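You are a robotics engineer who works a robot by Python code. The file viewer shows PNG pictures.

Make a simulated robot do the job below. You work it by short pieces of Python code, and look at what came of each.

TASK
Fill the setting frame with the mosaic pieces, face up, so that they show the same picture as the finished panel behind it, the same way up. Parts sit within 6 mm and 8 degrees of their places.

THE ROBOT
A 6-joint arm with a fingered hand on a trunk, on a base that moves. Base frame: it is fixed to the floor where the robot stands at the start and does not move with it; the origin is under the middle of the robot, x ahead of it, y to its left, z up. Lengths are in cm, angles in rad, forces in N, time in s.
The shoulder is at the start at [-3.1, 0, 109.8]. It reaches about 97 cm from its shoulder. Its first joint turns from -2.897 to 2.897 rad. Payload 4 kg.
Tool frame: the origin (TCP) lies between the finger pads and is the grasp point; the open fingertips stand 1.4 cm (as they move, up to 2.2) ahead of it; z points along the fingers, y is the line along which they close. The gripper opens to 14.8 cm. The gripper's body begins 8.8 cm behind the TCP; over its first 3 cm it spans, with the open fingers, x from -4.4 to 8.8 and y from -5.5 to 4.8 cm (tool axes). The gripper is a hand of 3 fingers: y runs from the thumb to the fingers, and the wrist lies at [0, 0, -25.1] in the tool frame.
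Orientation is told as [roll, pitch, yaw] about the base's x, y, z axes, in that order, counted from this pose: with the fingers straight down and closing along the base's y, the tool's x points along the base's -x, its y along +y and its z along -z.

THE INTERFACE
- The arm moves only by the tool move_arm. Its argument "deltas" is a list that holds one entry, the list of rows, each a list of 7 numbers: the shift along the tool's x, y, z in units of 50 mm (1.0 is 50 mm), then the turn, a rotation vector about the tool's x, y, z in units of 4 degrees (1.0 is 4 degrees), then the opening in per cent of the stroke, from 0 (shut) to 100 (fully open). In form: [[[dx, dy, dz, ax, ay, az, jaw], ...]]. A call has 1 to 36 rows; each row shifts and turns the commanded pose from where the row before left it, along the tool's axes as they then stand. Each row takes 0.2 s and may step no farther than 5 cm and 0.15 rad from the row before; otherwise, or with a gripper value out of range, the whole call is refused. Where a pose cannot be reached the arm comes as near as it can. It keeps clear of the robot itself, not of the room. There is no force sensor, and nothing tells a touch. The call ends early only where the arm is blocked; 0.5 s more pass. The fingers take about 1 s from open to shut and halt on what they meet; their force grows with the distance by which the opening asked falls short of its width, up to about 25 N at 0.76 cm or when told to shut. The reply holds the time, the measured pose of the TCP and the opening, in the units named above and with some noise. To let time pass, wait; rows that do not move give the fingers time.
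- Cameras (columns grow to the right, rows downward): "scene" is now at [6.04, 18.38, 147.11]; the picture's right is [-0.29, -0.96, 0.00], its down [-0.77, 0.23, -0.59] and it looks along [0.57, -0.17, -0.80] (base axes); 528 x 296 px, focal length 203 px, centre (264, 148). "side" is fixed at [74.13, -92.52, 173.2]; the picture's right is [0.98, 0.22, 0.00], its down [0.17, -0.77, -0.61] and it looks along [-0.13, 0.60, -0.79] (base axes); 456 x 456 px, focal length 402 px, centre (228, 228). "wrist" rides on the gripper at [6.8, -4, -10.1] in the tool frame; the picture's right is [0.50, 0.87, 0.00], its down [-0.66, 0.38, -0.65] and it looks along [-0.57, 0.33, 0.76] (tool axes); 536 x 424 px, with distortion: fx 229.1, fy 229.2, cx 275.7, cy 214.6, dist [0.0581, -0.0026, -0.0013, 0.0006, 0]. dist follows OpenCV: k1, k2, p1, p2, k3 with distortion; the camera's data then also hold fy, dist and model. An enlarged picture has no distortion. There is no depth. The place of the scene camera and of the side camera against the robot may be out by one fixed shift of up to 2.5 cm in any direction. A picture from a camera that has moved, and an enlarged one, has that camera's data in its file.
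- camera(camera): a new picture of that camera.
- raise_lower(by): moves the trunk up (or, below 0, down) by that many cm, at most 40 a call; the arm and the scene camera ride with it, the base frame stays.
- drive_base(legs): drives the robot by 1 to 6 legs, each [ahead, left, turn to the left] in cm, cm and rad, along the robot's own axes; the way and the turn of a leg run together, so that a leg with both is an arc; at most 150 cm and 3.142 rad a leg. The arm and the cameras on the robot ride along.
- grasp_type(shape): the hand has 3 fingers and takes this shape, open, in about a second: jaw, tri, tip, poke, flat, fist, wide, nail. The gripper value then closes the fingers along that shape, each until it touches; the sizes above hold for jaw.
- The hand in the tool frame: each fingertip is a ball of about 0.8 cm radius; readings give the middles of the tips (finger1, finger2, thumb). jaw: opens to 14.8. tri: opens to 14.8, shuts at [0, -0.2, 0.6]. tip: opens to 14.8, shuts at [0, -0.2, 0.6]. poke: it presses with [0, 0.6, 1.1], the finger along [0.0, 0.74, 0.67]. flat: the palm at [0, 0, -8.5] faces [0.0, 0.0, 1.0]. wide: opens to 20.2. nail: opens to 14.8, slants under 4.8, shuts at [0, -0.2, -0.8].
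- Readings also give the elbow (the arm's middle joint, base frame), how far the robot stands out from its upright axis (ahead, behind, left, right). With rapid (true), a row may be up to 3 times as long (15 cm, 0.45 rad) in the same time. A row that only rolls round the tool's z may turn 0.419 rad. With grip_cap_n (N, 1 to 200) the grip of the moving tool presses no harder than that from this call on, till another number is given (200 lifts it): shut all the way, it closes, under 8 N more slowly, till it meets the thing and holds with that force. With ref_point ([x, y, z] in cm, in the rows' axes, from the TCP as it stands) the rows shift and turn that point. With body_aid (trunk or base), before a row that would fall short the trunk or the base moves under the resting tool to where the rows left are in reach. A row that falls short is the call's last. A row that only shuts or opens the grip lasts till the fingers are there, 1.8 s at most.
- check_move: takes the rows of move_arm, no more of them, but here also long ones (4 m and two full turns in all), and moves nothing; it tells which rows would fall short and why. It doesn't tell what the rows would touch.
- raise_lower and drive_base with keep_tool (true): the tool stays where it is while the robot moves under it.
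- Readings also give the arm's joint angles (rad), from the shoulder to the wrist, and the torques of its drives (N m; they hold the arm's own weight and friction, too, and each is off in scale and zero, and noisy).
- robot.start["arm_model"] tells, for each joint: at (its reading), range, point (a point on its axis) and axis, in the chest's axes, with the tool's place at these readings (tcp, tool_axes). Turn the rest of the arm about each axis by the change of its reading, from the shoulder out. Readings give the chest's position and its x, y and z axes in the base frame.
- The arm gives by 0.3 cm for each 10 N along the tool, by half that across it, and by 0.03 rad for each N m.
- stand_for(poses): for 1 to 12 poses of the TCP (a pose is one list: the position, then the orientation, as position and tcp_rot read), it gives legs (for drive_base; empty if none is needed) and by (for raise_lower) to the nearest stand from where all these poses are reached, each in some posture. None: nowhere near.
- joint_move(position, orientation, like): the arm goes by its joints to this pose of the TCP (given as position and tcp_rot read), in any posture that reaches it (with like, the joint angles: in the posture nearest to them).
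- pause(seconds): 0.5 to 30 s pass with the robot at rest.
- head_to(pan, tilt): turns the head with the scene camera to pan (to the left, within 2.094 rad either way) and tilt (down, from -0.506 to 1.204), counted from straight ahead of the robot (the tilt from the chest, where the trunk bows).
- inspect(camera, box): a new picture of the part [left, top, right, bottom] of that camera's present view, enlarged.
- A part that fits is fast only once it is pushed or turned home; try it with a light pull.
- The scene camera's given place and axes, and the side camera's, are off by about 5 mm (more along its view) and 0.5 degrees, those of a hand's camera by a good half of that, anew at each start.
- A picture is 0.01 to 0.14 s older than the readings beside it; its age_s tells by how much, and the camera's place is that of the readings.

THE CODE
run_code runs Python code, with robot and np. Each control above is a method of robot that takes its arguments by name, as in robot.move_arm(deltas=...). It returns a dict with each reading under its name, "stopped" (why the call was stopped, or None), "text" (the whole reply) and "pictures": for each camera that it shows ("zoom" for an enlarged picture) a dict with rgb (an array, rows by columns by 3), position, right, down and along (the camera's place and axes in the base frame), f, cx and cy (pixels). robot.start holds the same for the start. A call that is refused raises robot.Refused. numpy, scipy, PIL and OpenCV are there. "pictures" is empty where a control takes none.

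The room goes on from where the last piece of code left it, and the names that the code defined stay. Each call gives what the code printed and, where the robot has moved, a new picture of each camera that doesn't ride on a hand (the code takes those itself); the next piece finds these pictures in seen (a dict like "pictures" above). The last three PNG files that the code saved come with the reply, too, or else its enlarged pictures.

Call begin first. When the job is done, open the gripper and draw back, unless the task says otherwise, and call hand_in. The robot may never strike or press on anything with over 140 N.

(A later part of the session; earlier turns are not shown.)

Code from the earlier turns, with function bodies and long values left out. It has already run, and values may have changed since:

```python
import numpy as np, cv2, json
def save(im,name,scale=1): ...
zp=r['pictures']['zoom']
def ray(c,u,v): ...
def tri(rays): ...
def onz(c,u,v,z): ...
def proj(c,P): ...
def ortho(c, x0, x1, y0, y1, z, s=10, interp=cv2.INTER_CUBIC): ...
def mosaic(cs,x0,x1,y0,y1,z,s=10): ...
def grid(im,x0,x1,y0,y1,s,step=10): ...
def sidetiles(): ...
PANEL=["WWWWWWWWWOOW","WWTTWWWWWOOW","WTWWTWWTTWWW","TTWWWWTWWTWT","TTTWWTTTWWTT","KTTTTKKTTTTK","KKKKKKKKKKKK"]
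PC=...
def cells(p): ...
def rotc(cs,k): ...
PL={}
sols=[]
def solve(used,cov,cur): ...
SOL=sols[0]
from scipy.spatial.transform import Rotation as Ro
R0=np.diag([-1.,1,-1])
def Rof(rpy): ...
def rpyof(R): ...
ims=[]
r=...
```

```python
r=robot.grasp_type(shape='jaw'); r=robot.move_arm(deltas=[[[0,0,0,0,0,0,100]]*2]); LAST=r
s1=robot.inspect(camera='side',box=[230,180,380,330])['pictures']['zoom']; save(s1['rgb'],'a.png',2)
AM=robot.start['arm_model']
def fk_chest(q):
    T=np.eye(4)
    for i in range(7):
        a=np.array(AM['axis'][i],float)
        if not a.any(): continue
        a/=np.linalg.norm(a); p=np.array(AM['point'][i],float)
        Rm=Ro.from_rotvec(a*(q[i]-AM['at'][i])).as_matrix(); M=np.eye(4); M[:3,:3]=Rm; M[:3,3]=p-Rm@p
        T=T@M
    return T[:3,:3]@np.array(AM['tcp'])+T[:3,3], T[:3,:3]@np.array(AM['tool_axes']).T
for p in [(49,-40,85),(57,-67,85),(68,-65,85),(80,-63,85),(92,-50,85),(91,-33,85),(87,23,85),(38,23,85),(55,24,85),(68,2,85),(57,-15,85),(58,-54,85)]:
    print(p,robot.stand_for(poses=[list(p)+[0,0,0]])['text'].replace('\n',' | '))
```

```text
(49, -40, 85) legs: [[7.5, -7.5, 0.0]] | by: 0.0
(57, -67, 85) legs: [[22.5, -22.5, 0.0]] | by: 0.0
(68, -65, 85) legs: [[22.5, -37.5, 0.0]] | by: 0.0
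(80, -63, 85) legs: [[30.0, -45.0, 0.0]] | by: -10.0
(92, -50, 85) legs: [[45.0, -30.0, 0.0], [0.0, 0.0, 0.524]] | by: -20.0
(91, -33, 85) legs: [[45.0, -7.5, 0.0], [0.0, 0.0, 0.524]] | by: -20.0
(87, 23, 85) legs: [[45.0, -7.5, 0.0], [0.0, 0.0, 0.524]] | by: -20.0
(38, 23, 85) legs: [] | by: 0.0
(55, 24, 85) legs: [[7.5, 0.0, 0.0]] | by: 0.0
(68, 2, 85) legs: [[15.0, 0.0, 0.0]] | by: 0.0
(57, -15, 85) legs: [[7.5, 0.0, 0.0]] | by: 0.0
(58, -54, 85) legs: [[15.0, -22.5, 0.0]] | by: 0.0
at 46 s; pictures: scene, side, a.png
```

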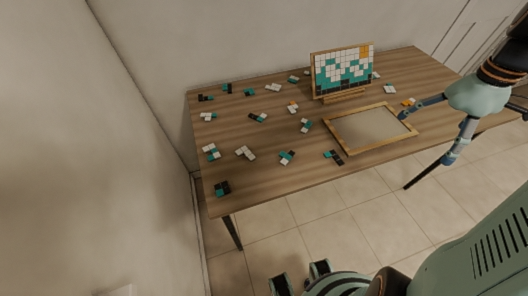

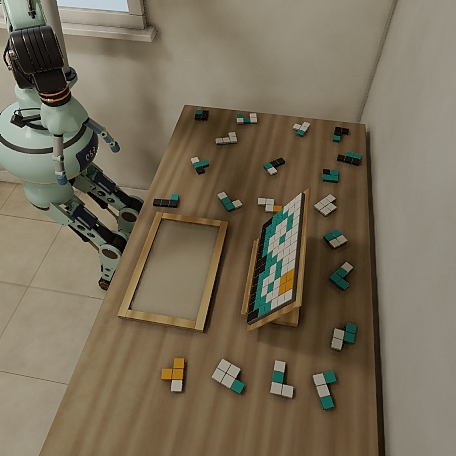

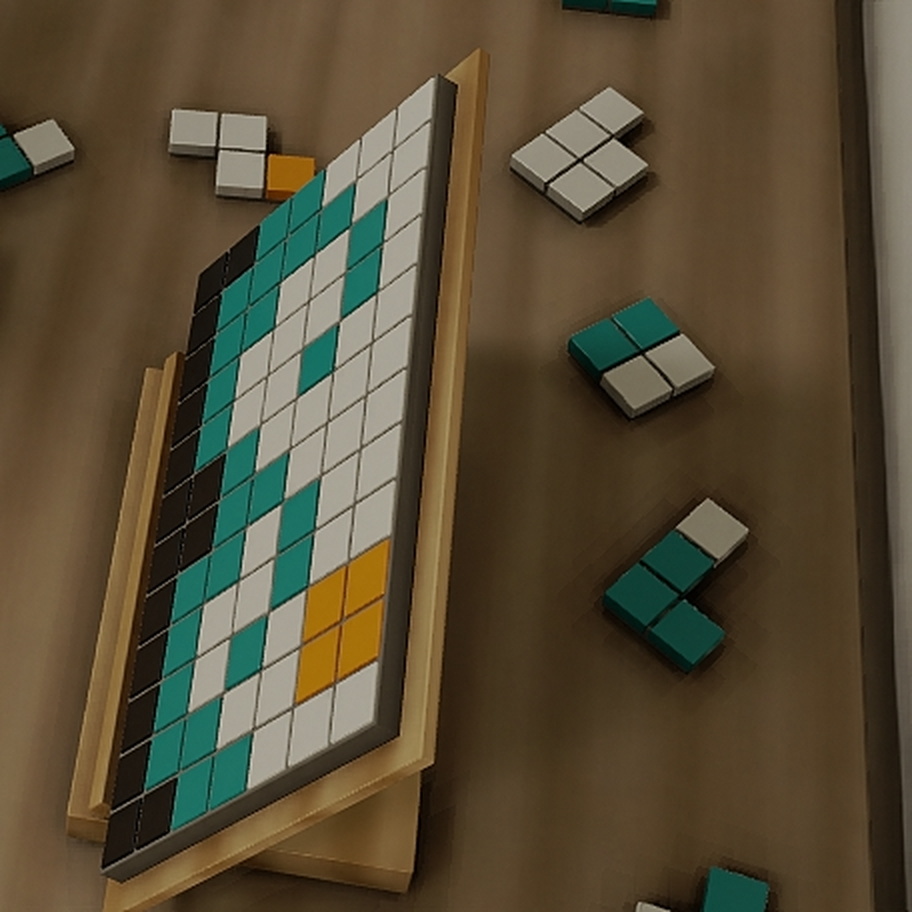

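```python
for a,b in [((240,118),(483,47)),((822,12),(432,765)),((262,541),(200,265)),((800,412),(105,912))]:
    print(tri([ray(zp,a[0]/2,a[1]/2),ray(s1,b[0]/2,b[1]/2)]))
class S: pass
st=S(); st.p=np.array(LAST['position'],float); st.R=Rof(LAST['tcp_rot']); st.j=100; st.r=LAST
def sync(r=None):
    r=r or st.r; st.r=r; st.p=np.array(r['position'],float); st.R=Rof(r['tcp_rot'])
def mkrows(p0,Ra,p1,Rb,j0,j1,step=3.0,astep=0.12,n=None,rv=None):
    if rv is None: rv=Ro.from_matrix(Ra.T@Rb).as_rotvec()
    d=np.array(p1)-p0
    if n is None: n=max(1,int(np.ceil(np.linalg.norm(d)/step-1e-9)),int(np.ceil(np.linalg.norm(rv)/astep-1e-9)))
    rows=[];R=Ra.copy(); dR=Ro.from_rotvec(rv/n).as_matrix()
    for i in range(n):
        rows.append(list(R.T@d/n/5.0)+list(rv/n/np.radians(4))+[float(j0+(j1-j0)*(i+1)/n)])
        R=R@dR
    return [[float(x) for x in row] for row in rows],R
def go(p=None,R=None,j=None,step=3.0,astep=0.12,n=None,rv=None,hold=0,quiet=True,jramp=False,**kw):
    p=st.p.copy() if p is None else np.array(p,float); R=st.R if R is None else R; j=st.j if j is None else j
    rows,Rn=mkrows(st.p,st.R,p,R,st.j if jramp else j,j,step,astep,n,rv)
    rows+=[[0,0,0,0,0,0,float(j)]]*hold
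    for i in range(0,len(rows),36):
        r=robot.move_arm(deltas=[rows[i:i+36]],**kw); st.r=r
        if r['stopped']:
            st.j=j; sync(r); print('STOPPED',r['stopped'],r['position']); raise RuntimeError(r['text'])
    st.p=p; st.R=Rn; st.j=j
    e=np.array(r['position'])-p; ea=Ro.from_matrix(Rof(r['tcp_rot'])@Rn.T).as_rotvec()
    if not quiet or np.linalg.norm(e)>0.5: print('at',r['position'],r['tcp_rot'],'err',e.round(2),ea.round(3),'w',r['width'])
    return r
def wr(): return robot.camera(camera='wrist')['pictures']['wrist']
def Ry(yaw): return Rof([0,0,yaw])
r=go([27,-31.2,110],rv=np.array([0,0,3.0]),j=100,quiet=False)
print(r['text'])
save(wr()['rgb'],'a.png',2)
```

```text
(array([ 78.41692655, -23.3608689 , 103.09299878]), [np.float64(0.18452952871062622), np.float64(0.1845295287106014)])
(array([ 79.80591318, -54.8532113 , 102.81098788]), [np.float64(0.3122069952324705), np.float64(0.31220699523249273)])
(array([ 68.37778806, -23.35169583,  86.66586159]), [np.float64(0.03900067733700026), np.float64(0.03900067733700226)])
(array([ 69.88670202, -54.84108628,  86.60207949]), [np.float64(0.2874184039659606), np.float64(0.28741840396597884)])
at [26.8, -31.17, 110.05] [-0.003, -0.004, -3.006] err [-0.2   0.03  0.05] [ 0.001  0.005 -0.008] w 14.72
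clock: 51.6
position: [26.8, -31.17, 110.05]
tcp_rot: [-0.003, -0.004, -3.006]
width: 14.72
shape: jaw
fingertips: [[7.04, 4.13, 0.59], [-6.95, 4.14, 0.61], [0.02, -8.25, 0.59]]
joint angles: [0.881, 0.072, 0.0, 1.827, 0.129, 1.15, 0.506]
joint torques: [0.51, -9.92, -1.32, -6.15, -0.07, 0.05, 0.2]
elbow: [6.84, -5.19, 145.75]
joints allow a turn about the tool's z of: [2.443, -3.491]
trunk travel left (down, up): [-25.0, 6.7]
robot x, y, heading: [-0.32, -0.14, 0.005]
stands out: [35.7, 29.3, 35.1, 37.4]
chest position: [-5.95, 0.04, 110.32]
chest axes: [[0.988, 0.0, -0.1541], [0.0, 1.0, 0.0001], [0.1541, -0.0001, 0.988]]
head pan, tilt: [-0.293, 0.935]
at 52 s; pictures: scene, side, a.png
```

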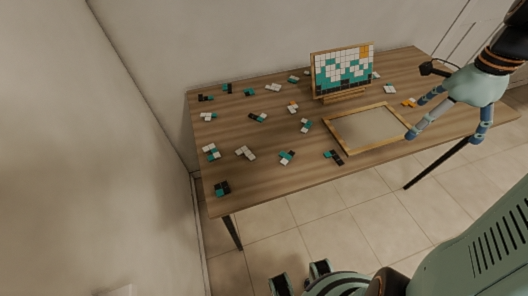

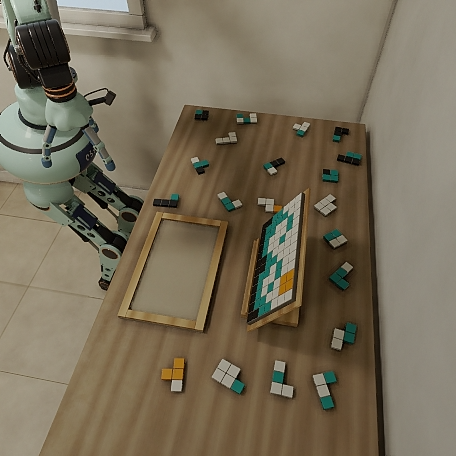

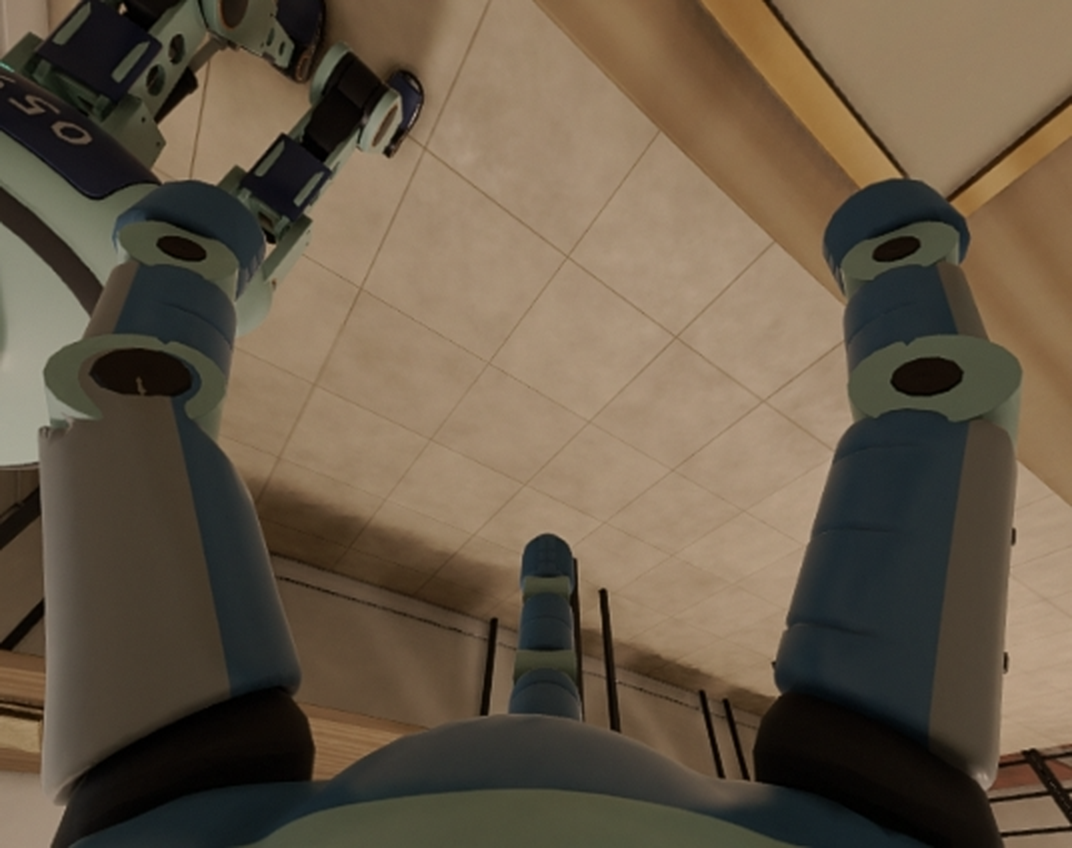

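```python
r=go(rv=np.array([0,0,1.35]),j=100,quiet=False)
w1=wr(); save(w1['rgb'],'a.png',2)
s2=robot.inspect(camera='side',box=[0,90,200,300])['pictures']['zoom']; save(s2['rgb'],'b.png',2)
print(r['text'])
```

```text
at [26.81, -31.04, 110.06] [0.006, 0.0, 1.927] err [-0.19  0.16  0.06] [-0.003  0.007 -0.008] w 14.72
clock: 54.3
position: [26.81, -31.04, 110.06]
tcp_rot: [0.006, 0.0, 1.927]
width: 14.72
shape: jaw
fingertips: [[7.04, 4.13, 0.59], [-6.95, 4.14, 0.61], [0.02, -8.25, 0.59]]
joint angles: [0.881, 0.072, 0.0, 1.824, 0.127, 1.152, 1.857]
joint torques: [0.97, -9.15, -1.28, -6.5, -0.08, 0.1, 0.2]
elbow: [6.84, -5.19, 145.75]
joints allow a turn about the tool's z of: [1.047, -4.712]
trunk travel left (down, up): [-25.0, 6.7]
robot x, y, heading: [-0.32, -0.14, 0.005]
stands out: [35.6, 29.3, 35.1, 40.4]
chest position: [-5.95, 0.06, 110.32]
chest axes: [[0.9881, 0.0, -0.1541], [0.0, 1.0, -0.0001], [0.1541, 0.0001, 0.9881]]
head pan, tilt: [-0.293, 0.935]
at 54 s; pictures: scene, side, a.png, b.png
```

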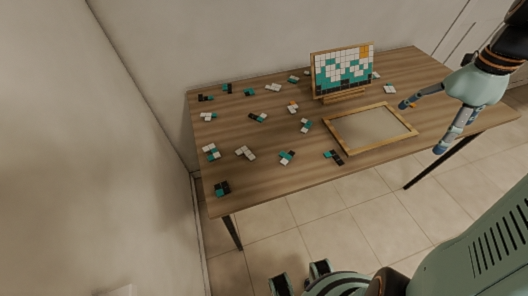

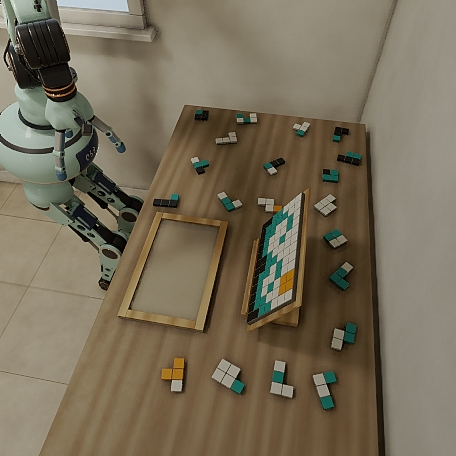

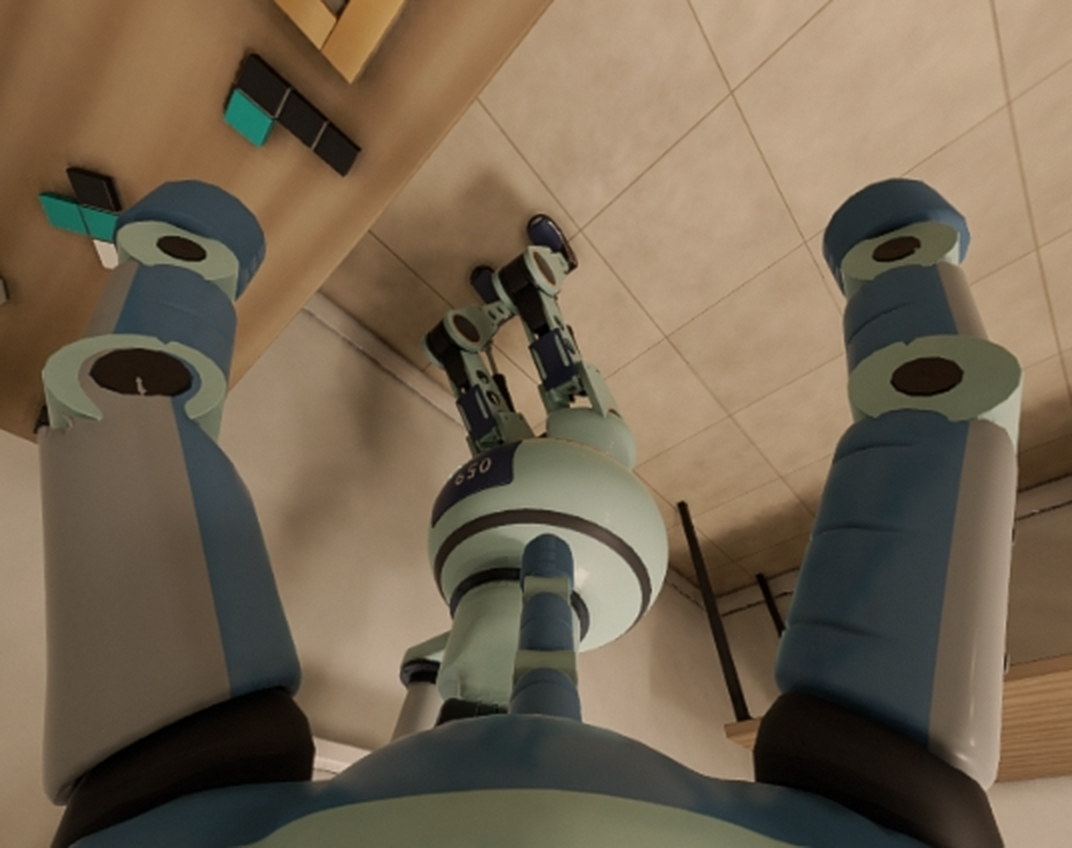

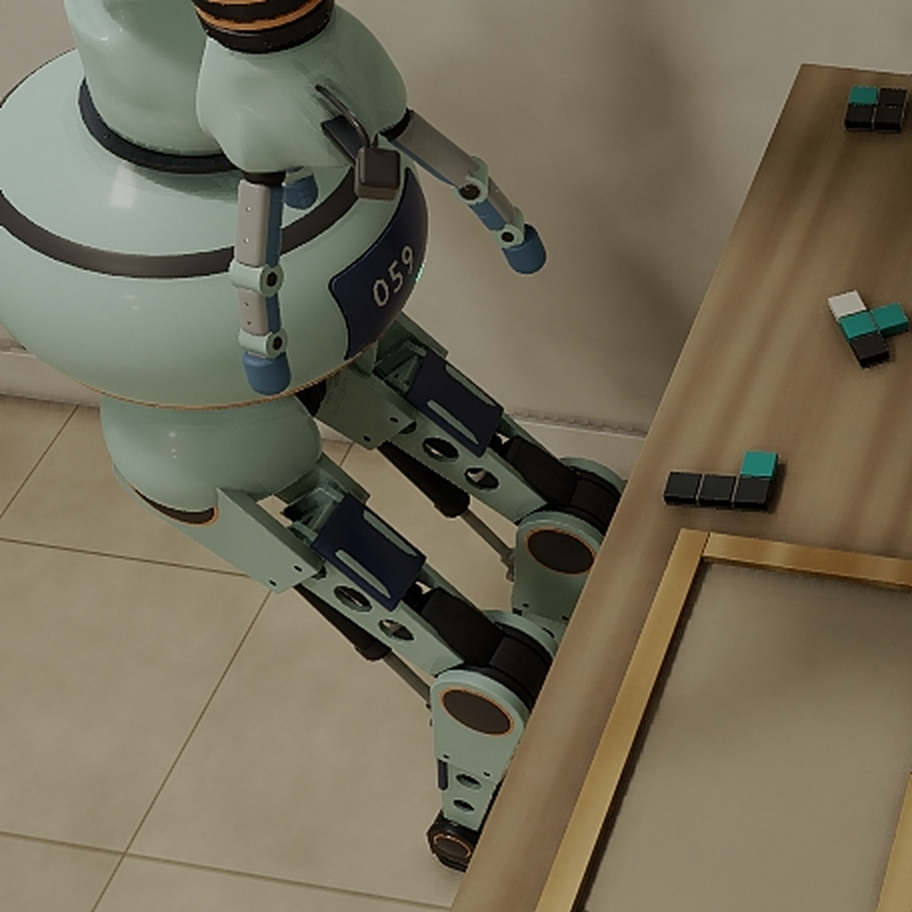

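```python
from scipy.optimize import least_squares
sil=[ray(s2,u/2,v/2) for u,v in [(428,232),(421,272),(400,315),(360,360),(40,365),(10,325),(30,73),(5,100),(420,185)]]
sil+=[ray(w1,u/2,v/2) for u,v in [(428,540),(437,497),(467,462),(668,555),(655,502),(625,470),(655,603),(620,635),(438,583)]]
cp=np.array(st.r['chest position']); CA=np.array(st.r['chest axes']).T
def res(x):
    c=cp+CA@np.array([x[0],x[1],x[2]]); Sx=np.diag([1/x[3],1/x[4],1/x[5]])@CA.T
    o=[]
    for p,d in sil:
        a=Sx@(p-c); b=Sx@d; b/=np.linalg.norm(b); o.append((np.linalg.norm(np.cross(a,b))-1)*18)
    return o+[0.3*x[1]]
f=least_squares(res,[0,0,-27,18,18,14]); print(f.x.round(1),f.fun.round(2), cp+CA@f.x[:3])
c0=robot.start['pictures']['side']
for u,v in [(184,105),(40,455),(367,123),(385,455)]: print(onz(c0,u,v,83.3))
```

```text
[ -1.3   1.2 -30.2  17.5  17.2  12.7] [-0.32 -0.41 -0.5  -0.4   0.12 -0.6   0.74  0.39 -0.41  0.18  0.75  0.93
 -0.05  0.4   0.31 -0.24 -0.84 -0.29  0.36] [-11.87916406   1.26041474  80.69054803]
[30.09735719 28.57472126 83.3       ]
[ 35.09640967 -87.75418487  83.3       ]
[96.66107473 32.64062214 83.3       ]
[101.40540709 -72.83534013  83.3       ]
at 54 s; pictures: none, as the robot has not moved
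```

```python
r=go([33,-22,110],rv=np.array([0,0,-1.35-0.3]),j=100,quiet=False)
r=robot.drive_base(legs=[[12,-22,0]]); print(r['text']); sync(r)
```

```text
at [32.8, -21.86, 110.14] [0.0, 0.001, -2.703] err [-0.2   0.14  0.14] [-0.001  0.    -0.005] w 14.72
clock: 60.1
position: [45.16, -43.55, 110.28]
tcp_rot: [0.001, -0.001, -2.7]
width: 14.72
shape: jaw
fingertips: [[7.04, 4.13, 0.59], [-6.95, 4.14, 0.61], [0.02, -8.25, 0.59]]
joint angles: [0.611, 0.014, 0.0, 1.861, 0.098, 1.143, 0.489]
joint torques: [0.38, -9.14, -1.19, -6.09, -0.09, 0.05, 0.23]
elbow: [18.21, -24.61, 145.91]
trunk travel left (down, up): [-25.0, 6.7]
robot x, y, heading: [12.32, -21.98, 0.01]
stands out: [41.9, 29.3, 35.2, 29.8]
chest position: [6.23, -21.85, 110.27]
chest axes: [[0.9881, 0.0053, -0.1538], [-0.0055, 1.0, -0.0005], [0.1538, 0.0014, 0.9881]]
head pan, tilt: [-0.293, 0.935]
at 60 s; pictures: scene, side
```

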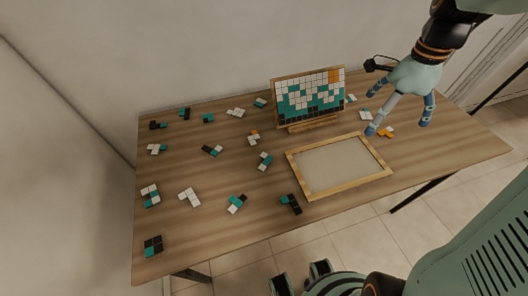

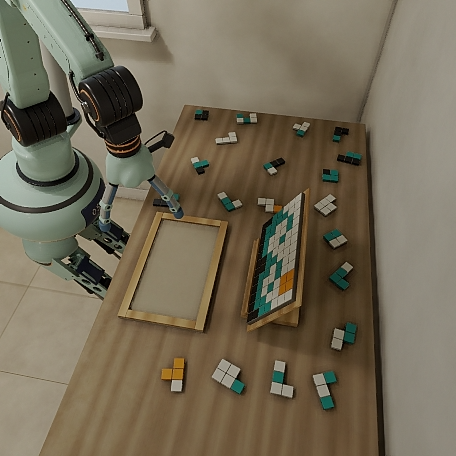

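```python
def yaw_now(): return rpyof(st.R)[2]
def q7(): return st.r['joint angles'][6]
def goyaw(p,yaw,j=None,turn=None,**kw):
    # vertical tool at the given yaw; picks the way round that keeps the last joint in range
    Rt=Ry(yaw); d=-((yaw-yaw_now()+np.pi)%(2*np.pi)-np.pi)  # about tool z
    p=np.array(p,float); b=np.array(st.r['chest position'][:2])
    az=lambda v: np.arctan2(v[1]-b[1],v[0]-b[0]-3)
    daz=az(p)-az(st.p)
    c=[d+k*2*np.pi for k in(-1,0,1)]
    ok=[x for x in c if abs(q7()+x+daz)<2.9]
    d=min(ok,key=abs) if ok else min(c,key=lambda x:abs(q7()+x+daz))
    if turn is not None: d=turn
    if abs(d)<2.5: return go(p,Rt,j,**kw)
    n=int(np.ceil(abs(d)/2.4)); p0=st.p.copy(); y0=yaw_now()
    for i in range(1,n+1): r=go(p0+(p-p0)*i/n,Ry(y0-d*i/n),j,**kw)
    return r
CAL=[]
def snap(boxes=()):
    r=robot.camera(camera='wrist'); c=r['pictures']['wrist']; out=[c]
    for b in boxes: out.append(robot.inspect(camera='wrist',box=b)['pictures']['zoom'])
    for c in out: c['tp']=np.array(st.r['position'],float); c['tR']=Rof(st.r['tcp_rot'])
    return out
r=goyaw([43,-22,94],-2.7,100,quiet=False)
cs=snap([[176,60,376,260]])
print(robot.camera(camera='wrist')['text'])
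for c in cs: print({a:b for a,b in c.items() if a!='rgb'})
save(cs[0]['rgb'],'a.png',2); save(cs[1]['rgb'],'b.png',2)
```

```text
at [43.09, -22.17, 94.05] [0.001, -0.003, -2.7] err [ 0.09 -0.17  0.05] [-0.002  0.002  0.   ] w 14.72
taken
{'position': array([ 47.58, -15.66, 104.07]), 'right': array([ 0.8221, -0.5693, -0.0019]), 'down': array([-0.429 , -0.6217,  0.6552]), 'along': array([-0.3743, -0.5379, -0.7554]), 'f': 229.1, 'cx': 275.7, 'cy': 214.6, 'fy': 229.2, 'dist': array([ 0.0581, -0.0026, -0.0013,  0.0006,  0.    ]), 'model': 'radial', 'age_s': 0.078, 'tp': array([ 43.09, -22.17,  94.05]), 'tR': array([[ 0.90406807,  0.42738238, -0.00228483],
       [ 0.42737796, -0.90407041, -0.00218621],
       [-0.003     ,  0.001     , -0.999995  ]])}
{'position': array([ 47.58, -15.66, 104.07]), 'right': array([ 0.8221, -0.5693, -0.0019]), 'down': array([-0.429 , -0.6217,  0.6552]), 'along': array([-0.3743, -0.5379, -0.7554]), 'f': 492.9, 'cx': 267.4, 'cy': 323.7, 'age_s': 0.078, 'tp': array([ 43.09, -22.17,  94.05]), 'tR': array([[ 0.90406807,  0.42738238, -0.00228483],
       [ 0.42737796, -0.90407041, -0.00218621],
       [-0.003     ,  0.001     , -0.999995  ]])}
at 62 s; pictures: scene, side, a.png, b.png
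```

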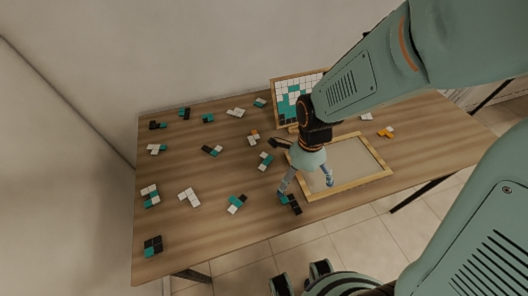

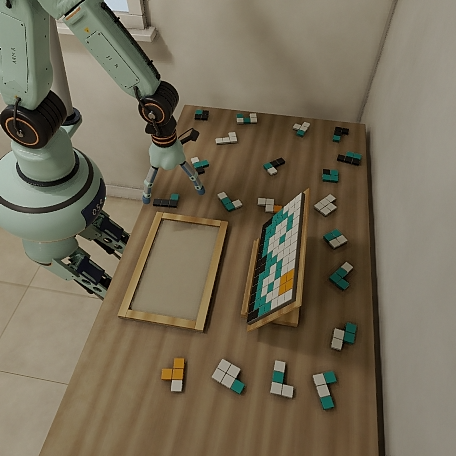

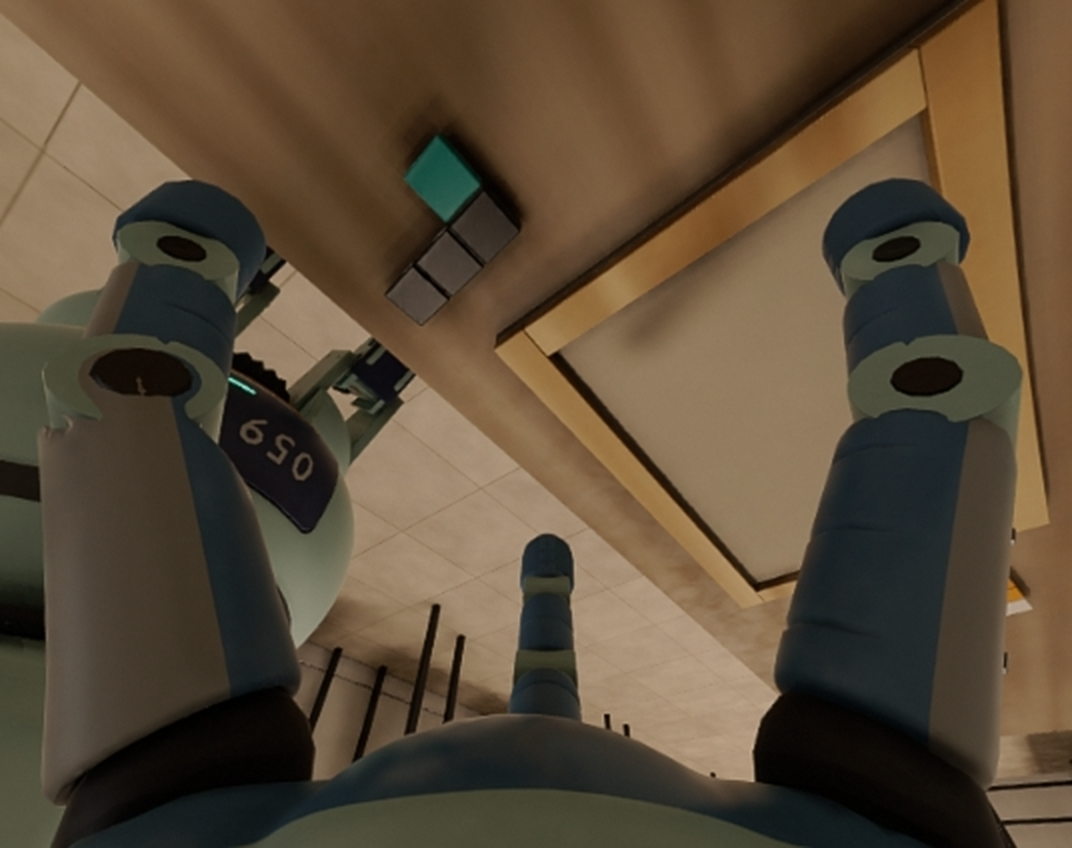

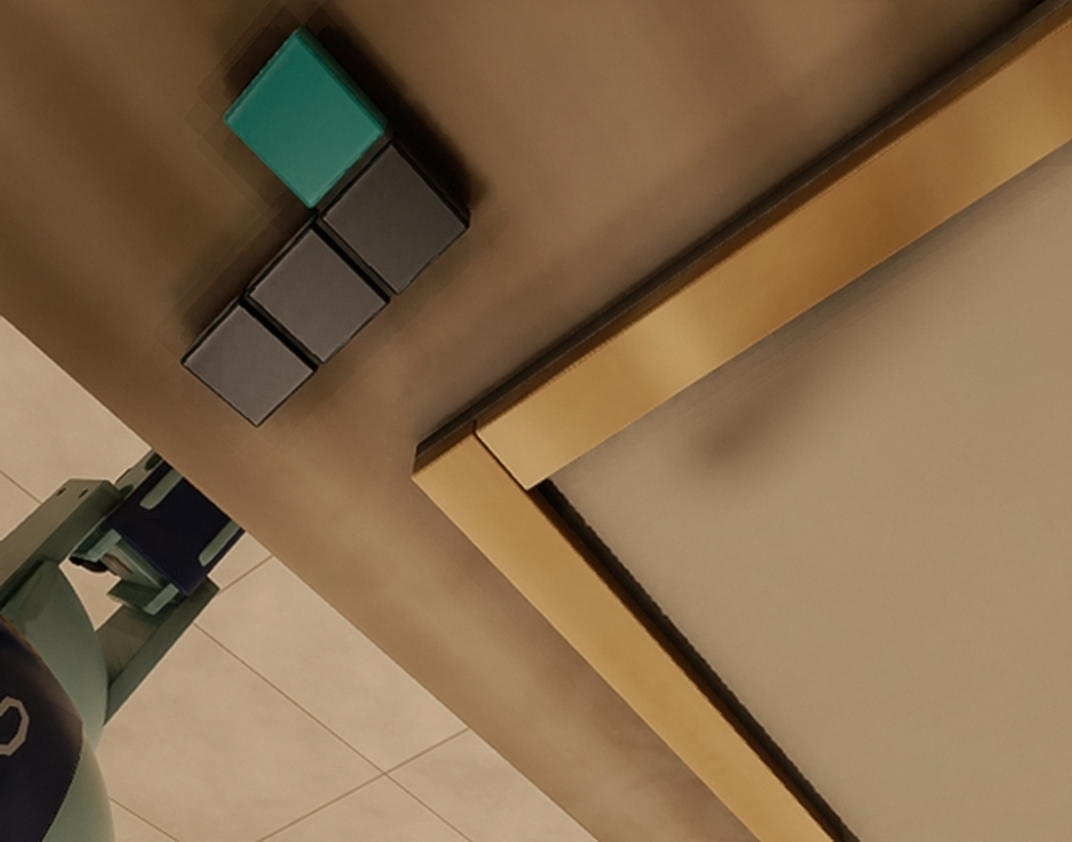

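```python
def zoom_at(P,half=None,rad=5.5,cam='wrist',c=None):
    if c is None: c=robot.camera(camera=cam)['pictures'][cam]
    h,w=c['rgb'].shape[:2]
    uv=proj(c,P); d=(np.array(P)-c['position'])@c['along']
    if half is None: half=max(rad*c['f']/d*1.15,h/12)
    hw=half*w/h
    u=np.clip(uv[0],hw,w-hw) if hw<w/2 else w/2; v=np.clip(uv[1],half,h-half) if half<h/2 else h/2
    box=[int(max(0,u-hw)),int(max(0,v-half)),int(min(w,u+hw)),int(min(h,v+half))]
    z=robot.inspect(camera=cam,box=box)['pictures']['zoom']
    z['tp']=np.array(st.r['position'],float); z['tR']=Rof(st.r['tcp_rot']); z['cam']=cam; z['q']=np.array(st.r['joint angles'])
    return z
PO=np.array([56.8,-15.6,84.3])
CAL=[]
for i,yaw in enumerate([-2.7,-1.9,-1.1,-0.3,-1.5,-2.3,-3.1,-3.9,-4.7,-3.5]):
    z=[88.5,96,89,93,88.5,100,88.5,94,88.5,91][i]
    goyaw([PO[0]-1+(i%3-1)*0.8,PO[1]+1+(i%2)*1.0,z],yaw,100,hold=1)
    CAL.append(zoom_at(PO)); print(i,st.r['position'],st.r['tcp_rot'],q7())
def sheet(ims,n=4):
    ims=list(ims)
    while len(ims)%n: ims.append(np.zeros_like(ims[0]))
    return np.vstack([np.hstack(ims[i:i+n]) for i in range(0,len(ims),n)])
save(sheet([c['rgb'] for c in CAL]),'a.png')
save(CAL[0]['rgb'],'b.png',2)
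```

```text
0 [55.11, -14.78, 88.46] [-0.001, -0.001, -2.7] 1.312
1 [55.91, -13.89, 96.0] [0.0, 0.004, -1.898] 0.524
2 [56.67, -14.82, 89.13] [0.0, 0.002, -1.099] -0.298
3 [55.09, -13.54, 92.94] [0.005, -0.004, -0.299] -1.061
4 [55.73, -14.61, 88.45] [0.001, 0.002, -1.503] 0.113
5 [56.78, -13.73, 99.69] [-0.002, 0.003, -2.3] 0.922
6 [55.23, -14.52, 88.45] [-0.005, -0.003, -3.104] 1.717
7 [55.9, -13.54, 94.0] [-0.008, 0.001, 2.384] 2.525
8 [56.54, -14.74, 88.69] [-0.003, -0.002, 1.587] -2.978
9 [55.0, -13.75, 91.32] [-0.002, 0.0, 2.789] 2.133
at 98 s; pictures: scene, side, b.png
```

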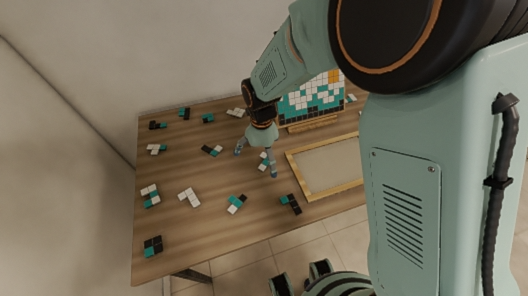

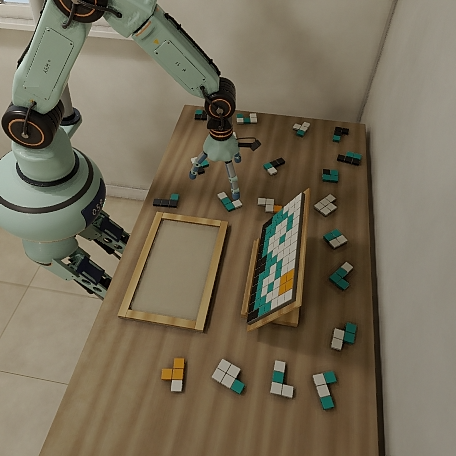

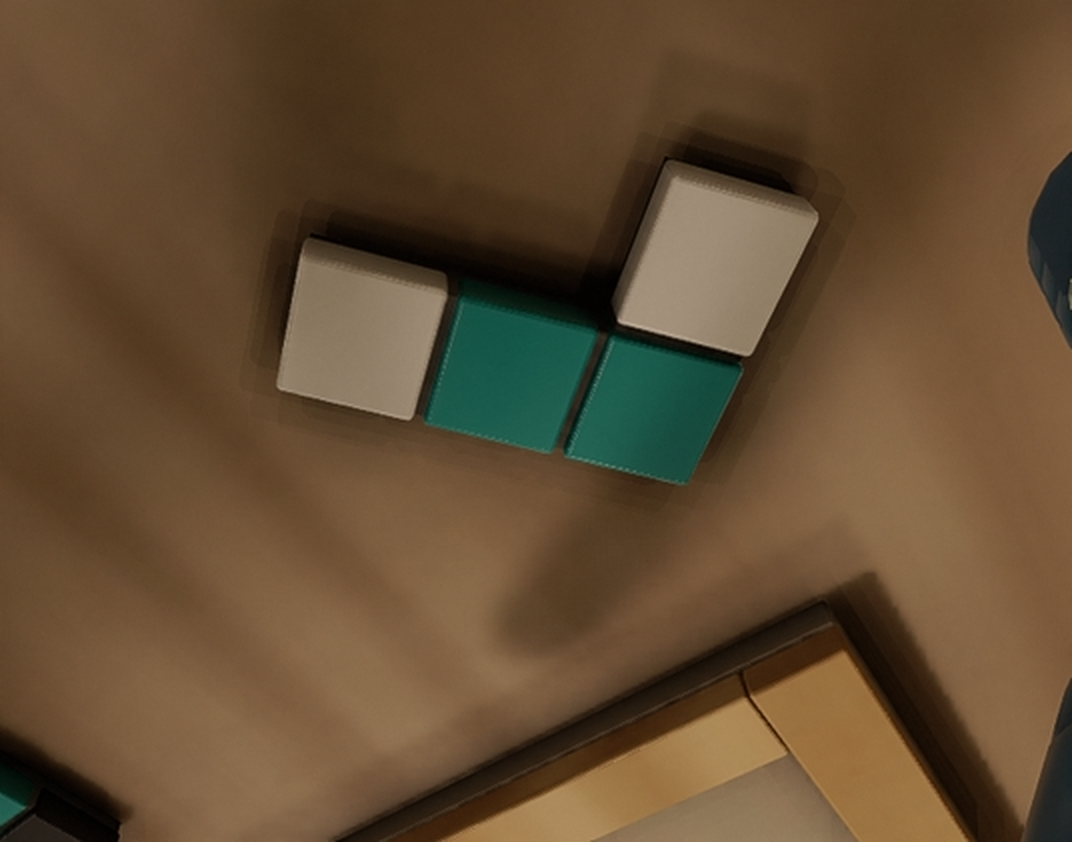

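```python
save(sheet([c['rgb'] for c in CAL]),'a.png',0.8)
goyaw([55,-13,87.5],2.45,100,hold=1)
c=wr(); 
zR=zoom_at([44,-2,84],rad=3.5); save(zR['rgb'],'b.png',2)
goyaw([55,-13,87.5],-2.9,100,hold=1)
zF=zoom_at([39,-22,84],rad=3.5); save(zF['rgb'],'c.png',2)
```

```text
at 101 s; pictures: scene, side, a.png, b.png, c.png
```

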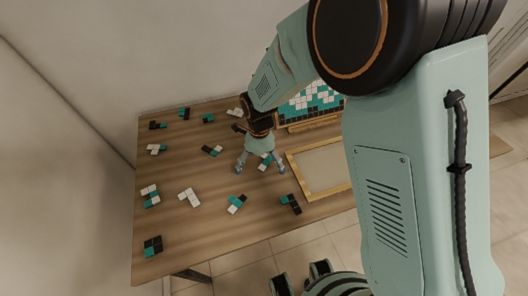

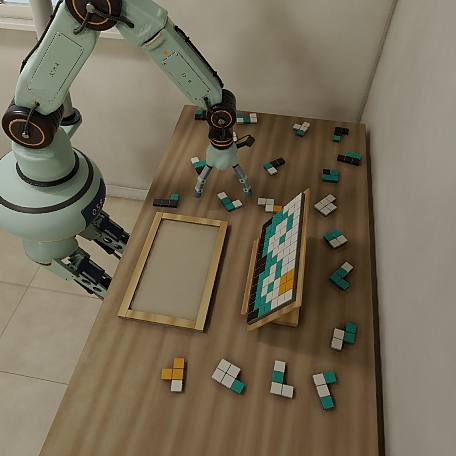

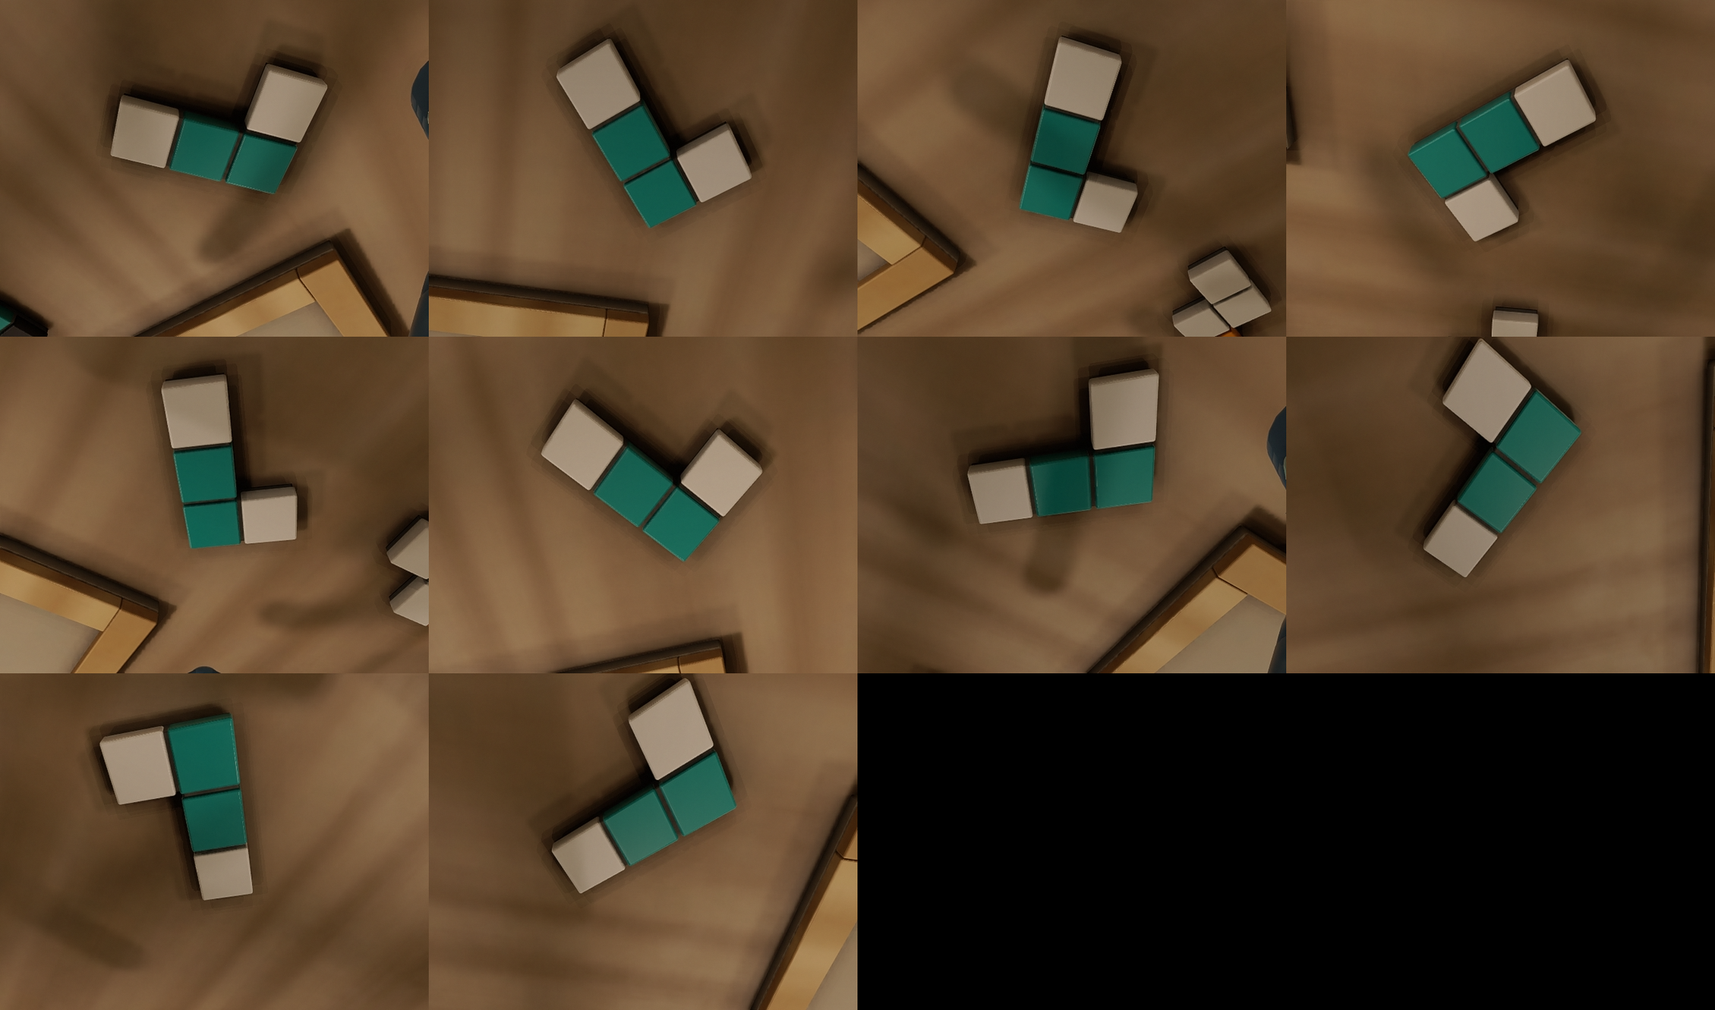

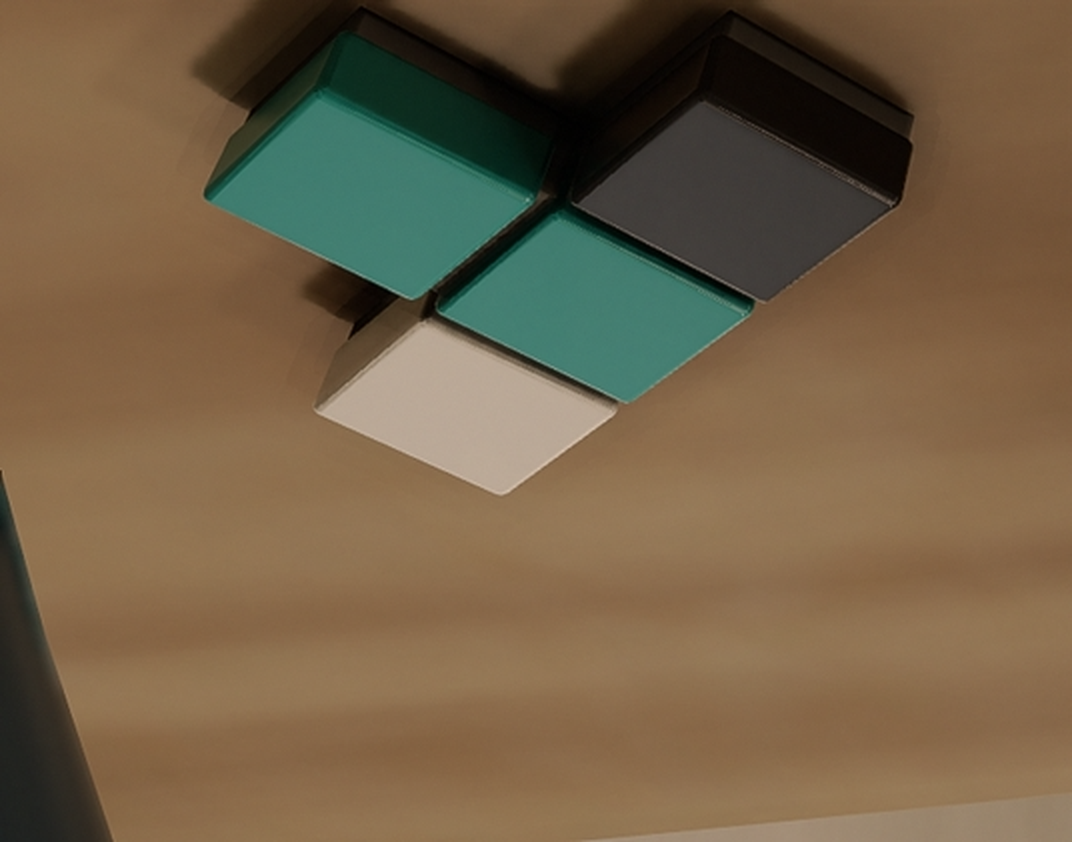

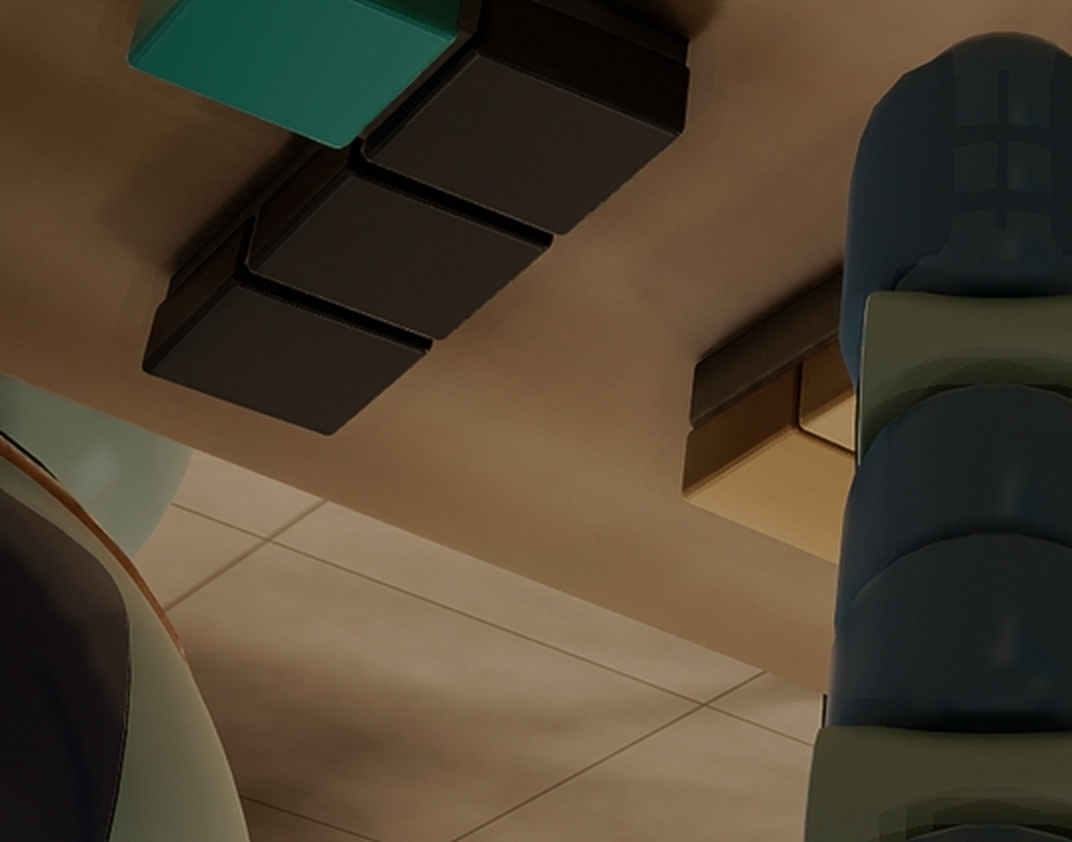

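```python
from scipy.ndimage import map_coordinates, gaussian_filter1d
PITCH=2.4; HS=1.10
# piece frame: X = picture up (-row), Y = picture left (-col); origin = mean of the cells, in the SOLVED orientation
def model(n):
    k,r0,c0,_=SOL[n]; cs=[(r+r0,c+c0,ch) for r,c,ch in rotc(cells(PC[n]),k)]
    rc=np.array([(r,c) for r,c,_ in cs],float); m=rc.mean(0)
    return dict(xy=-(rc-m),col=[ch for _,_,ch in cs],rc=rc.astype(int),m=m,k=k)
MD={n:model(n) for n in PC}
def rot2(t): return np.array([[np.cos(t),-np.sin(t)],[np.sin(t),np.cos(t)]])
def T4(x,y,z,th,rx=0,ry=0):
    T=np.eye(4); T[:3,:3]=Ro.from_rotvec([rx,ry,0]).as_matrix()@Ro.from_rotvec([0,0,th]).as_matrix(); T[:3,3]=[x,y,z]; return T
def corr(c,k):
    c=dict(c); A=np.array([c['right'],c['down'],c['along']],float).T
    U,_,Vt=np.linalg.svd(A); A=U@Vt
    c['position']=np.array(c['position'])+A@k[:3]; A=A@Ro.from_rotvec(k[3:6]).as_matrix()
    c['right'],c['down'],c['along']=A.T; return c
NRM=np.array([[1,0],[0,1],[-1,0],[0,-1]],float)
def samp(c,P):
    uv=proj(c,P); h,w=c['rgb'].shape[:2]
    if 'lin' not in c: c['lin']=np.sqrt(c['rgb'].astype(np.float32)+4)*16
    ok=(uv[...,0]>1)&(uv[...,0]<w-2)&(uv[...,1]>1)&(uv[...,1]<h-2)
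    return np.stack([map_coordinates(c['lin'][...,i],[uv[...,1],uv[...,0]],order=1,mode='nearest') for i in range(3)],-1),ok,uv
def edges(c,n,T,search=0.25,ns=9,pitch=None):
    m=MD[n]; out=[]; ds=np.arange(-search-0.1,search+0.1001,0.01); ts=np.linspace(-0.8,0.8,ns)
    cl=(np.linalg.inv(T)@np.r_[c['position'],1])[:3]
    for i,xy in enumerate(m['xy']*(pitch or PITCH)):
        for e,nr in enumerate(NRM):
            tg=np.array([-nr[1],nr[0]])
            L=xy+ts[:,None,None,None]*tg+np.array([-.06,-.03,0,.03,.06])[None,:,None,None]*tg+(HS+ds)[None,None,:,None]*nr
            P=L@T[:3,:2].T+T[:3,3]
            col,ok,uv=samp(c,P); col=col.mean(1); ok=ok.all((1,2)); uv=uv[:,2]
            g=gaussian_filter1d(col,2.0,axis=1,order=1,mode='nearest')
            v=cl-np.r_[xy+HS*nr,0]; face=(v[:2]@nr)/v[2]   # >0: side face is seen
            for a in range(ns):
                if not ok[a]: continue
                ins=col[a,:6].mean(0); dev=np.linalg.norm(col[a]-ins,axis=1)
                gm=np.linalg.norm(g[a],axis=1); gm[:8]=0; gm[-6:]=0
                if gm.max()<1.0: continue
                pk=[b for b in range(9,len(ds)-7) if gm[b]>=gm[b-1] and gm[b]>gm[b+1] and gm[b]>0.45*gm.max()]
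                if not pk: continue
                b=pk[0]; den=gm[b-1]-2*gm[b]+gm[b+1]; fr=0.5*(gm[b-1]-gm[b+1])/den if den else 0
                p=uv[a,b]+fr*(uv[a,b+1]-uv[a,b])
                if not colok(ins,m['col'][i]): continue
                out.append((p[0],p[1],i,e,face,gm[b]))
    return np.array(out).reshape(-1,6)
def colok(v,ch):
    r,g,b=(v/16)**2-4; mx=max(r,g,b,1)
    if ch=='W': return mx>60 and b>0.62*r and g<1.1*r and b<1.1*r
    if ch=='T': return g>1.35*r and g>0.98*b and g>25
    if ch=='O': return r>70 and b<0.4*r and g<0.8*r
    if ch=='K': return mx<125 and b>0.55*r and g<1.2*r+2 and b<1.25*r+3
def backp(c,uv,T):
    d=((uv[:,0]-c['cx'])/c['f'])[:,None]*c['right']+((uv[:,1]-c['cy'])/c.get('fy',c['f']))[:,None]*c['down']+c['along']
    Ti=np.linalg.inv(T); o=Ti[:3,:3]@c['position']+Ti[:3,3]; d=d@Ti[:3,:3].T
    return o[:2]-d[:,:2]*(o[2]/d[:,2])[:,None]
def eres(c,n,T,E,pitch=None,hs=(HS,HS)):
    L=backp(c,E[:,:2],T)-MD[n]['xy'][E[:,2].astype(int)]*(pitch or PITCH)
    w=np.clip((E[:,4]+0.05)/0.25,0,1)
    return (L*NRM[E[:,3].astype(int)]).sum(1)-(hs[0]*(1-w)+hs[1]*w)
def draw(c,items,scale=2,E=None):
    im=cv2.resize(np.ascontiguousarray(c['rgb']),None,fx=scale,fy=scale,interpolation=cv2.INTER_CUBIC)
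    for n,T in items:
        for xy in MD[n]['xy']*PITCH:
            L=xy+HS*np.array([[1,1],[-1,1],[-1,-1],[1,-1]]); uv=(proj(c,L@T[:3,:2].T+T[:3,3])+0.5)*scale-0.5
            cv2.polylines(im,[np.round(uv*16).astype(np.int32)],True,(255,0,255),1,cv2.LINE_AA,4)
    if E is not None:
        for e in E: cv2.circle(im,(int((e[0]+.5)*scale),int((e[1]+.5)*scale)),2,(255,255,0),-1)
    return im
def classmaps(im):
    im=im.astype(np.float32); r,g,b=im[...,0],im[...,1],im[...,2]; mx=im.max(-1)
    return {'W':(mx>85)&(b>0.72*r)&(g<1.1*r)&(b<1.1*r),'T':(g>1.35*r)&(g>0.98*b)&(g>35),'O':(r>90)&(b<0.3*r)&(g<0.8*r),
            'K':(mx<105)&(mx>6)&(b>0.66*r)&(g<1.2*r+2)&(b<1.25*r+3)}
def coarse(c,n,x,y,z,th=None,rad=1.5,dth=0.2):
    s=10; Rr=rad+6; im,mk=ortho(c,x-Rr,x+Rr,y-Rr,y+Rr,z,s); cm=classmaps(im)
    bl={k:cv2.blur(v.astype(np.float32),(21,21)) for k,v in cm.items()}
    best=(-1,); g=np.arange(-rad,rad+.01,0.1); GX,GY=np.meshgrid(g,g,indexing='ij')
    for t in (np.arange(-np.pi,np.pi,0.03) if th is None else th+np.arange(-dth,dth+1e-6,0.02)):
        sc=0
        for xy,ch in zip(MD[n]['xy']*PITCH@rot2(t).T,MD[n]['col']):
            sc=sc+map_coordinates(bl[ch],[(Rr-GX-xy[0])*s-.5,(Rr-GY-xy[1])*s-.5],order=1)
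        i=np.unravel_index(sc.argmax(),sc.shape)
        if sc[i]>best[0]: best=(sc[i],x+GX[i],y+GY[i],t)
    return best[0]/len(MD[n]['col']),np.array(best[1:])
HSV=[1.12,1.07]
def fit(c,n,x,z,searches=(0.3,0.18,0.12),freez=False):
    x=np.array(list(x[:3])+([z] if freez else []),float)
    Tf=lambda x:T4(x[0],x[1],x[3] if freez else z,x[2])
    for s in searches:
        E=edges(c,n,Tf(x),s)
        f=least_squares(lambda x:eres(c,n,Tf(x),E,hs=HSV),x,loss='cauchy',f_scale=0.03); x=f.x
    return x,E,np.median(np.abs(f.fun))
XS=[];ES=[]
for c in CAL:
    sc,x=coarse(c,'O',56.8,-15.6,84.3); x,E,e=fit(c,'O',x,84.3,freez=True); XS.append(x);ES.append(E); print(round(sc,2),x.round(3),len(E),round(e,3))
save(draw(CAL[0],[('O',T4(XS[0][0],XS[0][1],XS[0][3],XS[0][2]))],2,ES[0]),'a.png')
```

```text
0.59 [ 57.261 -15.459  -2.429  82.953] 135 0.02
0.81 [ 57.097 -14.972  -2.42   83.739] 126 0.02
0.72 [ 57.152 -15.728  -2.431  83.06 ] 144 0.016
0.83 [ 57.073 -15.879  -2.427  83.012] 136 0.018
0.66 [ 57.128 -15.56   -2.43   82.854] 143 0.021
0.83 [ 57.277 -15.261  -2.422  83.389] 144 0.033
0.73 [ 57.439 -15.332  -2.432  82.949] 128 0.012
0.81 [ 57.626 -15.488  -2.433  83.135] 134 0.021
0.8 [ 57.726 -15.762  -2.433  83.079] 135 0.009
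0.76 [ 57.512 -15.621  -2.429  82.936] 144 0.017
at 101 s; pictures: a.png
```

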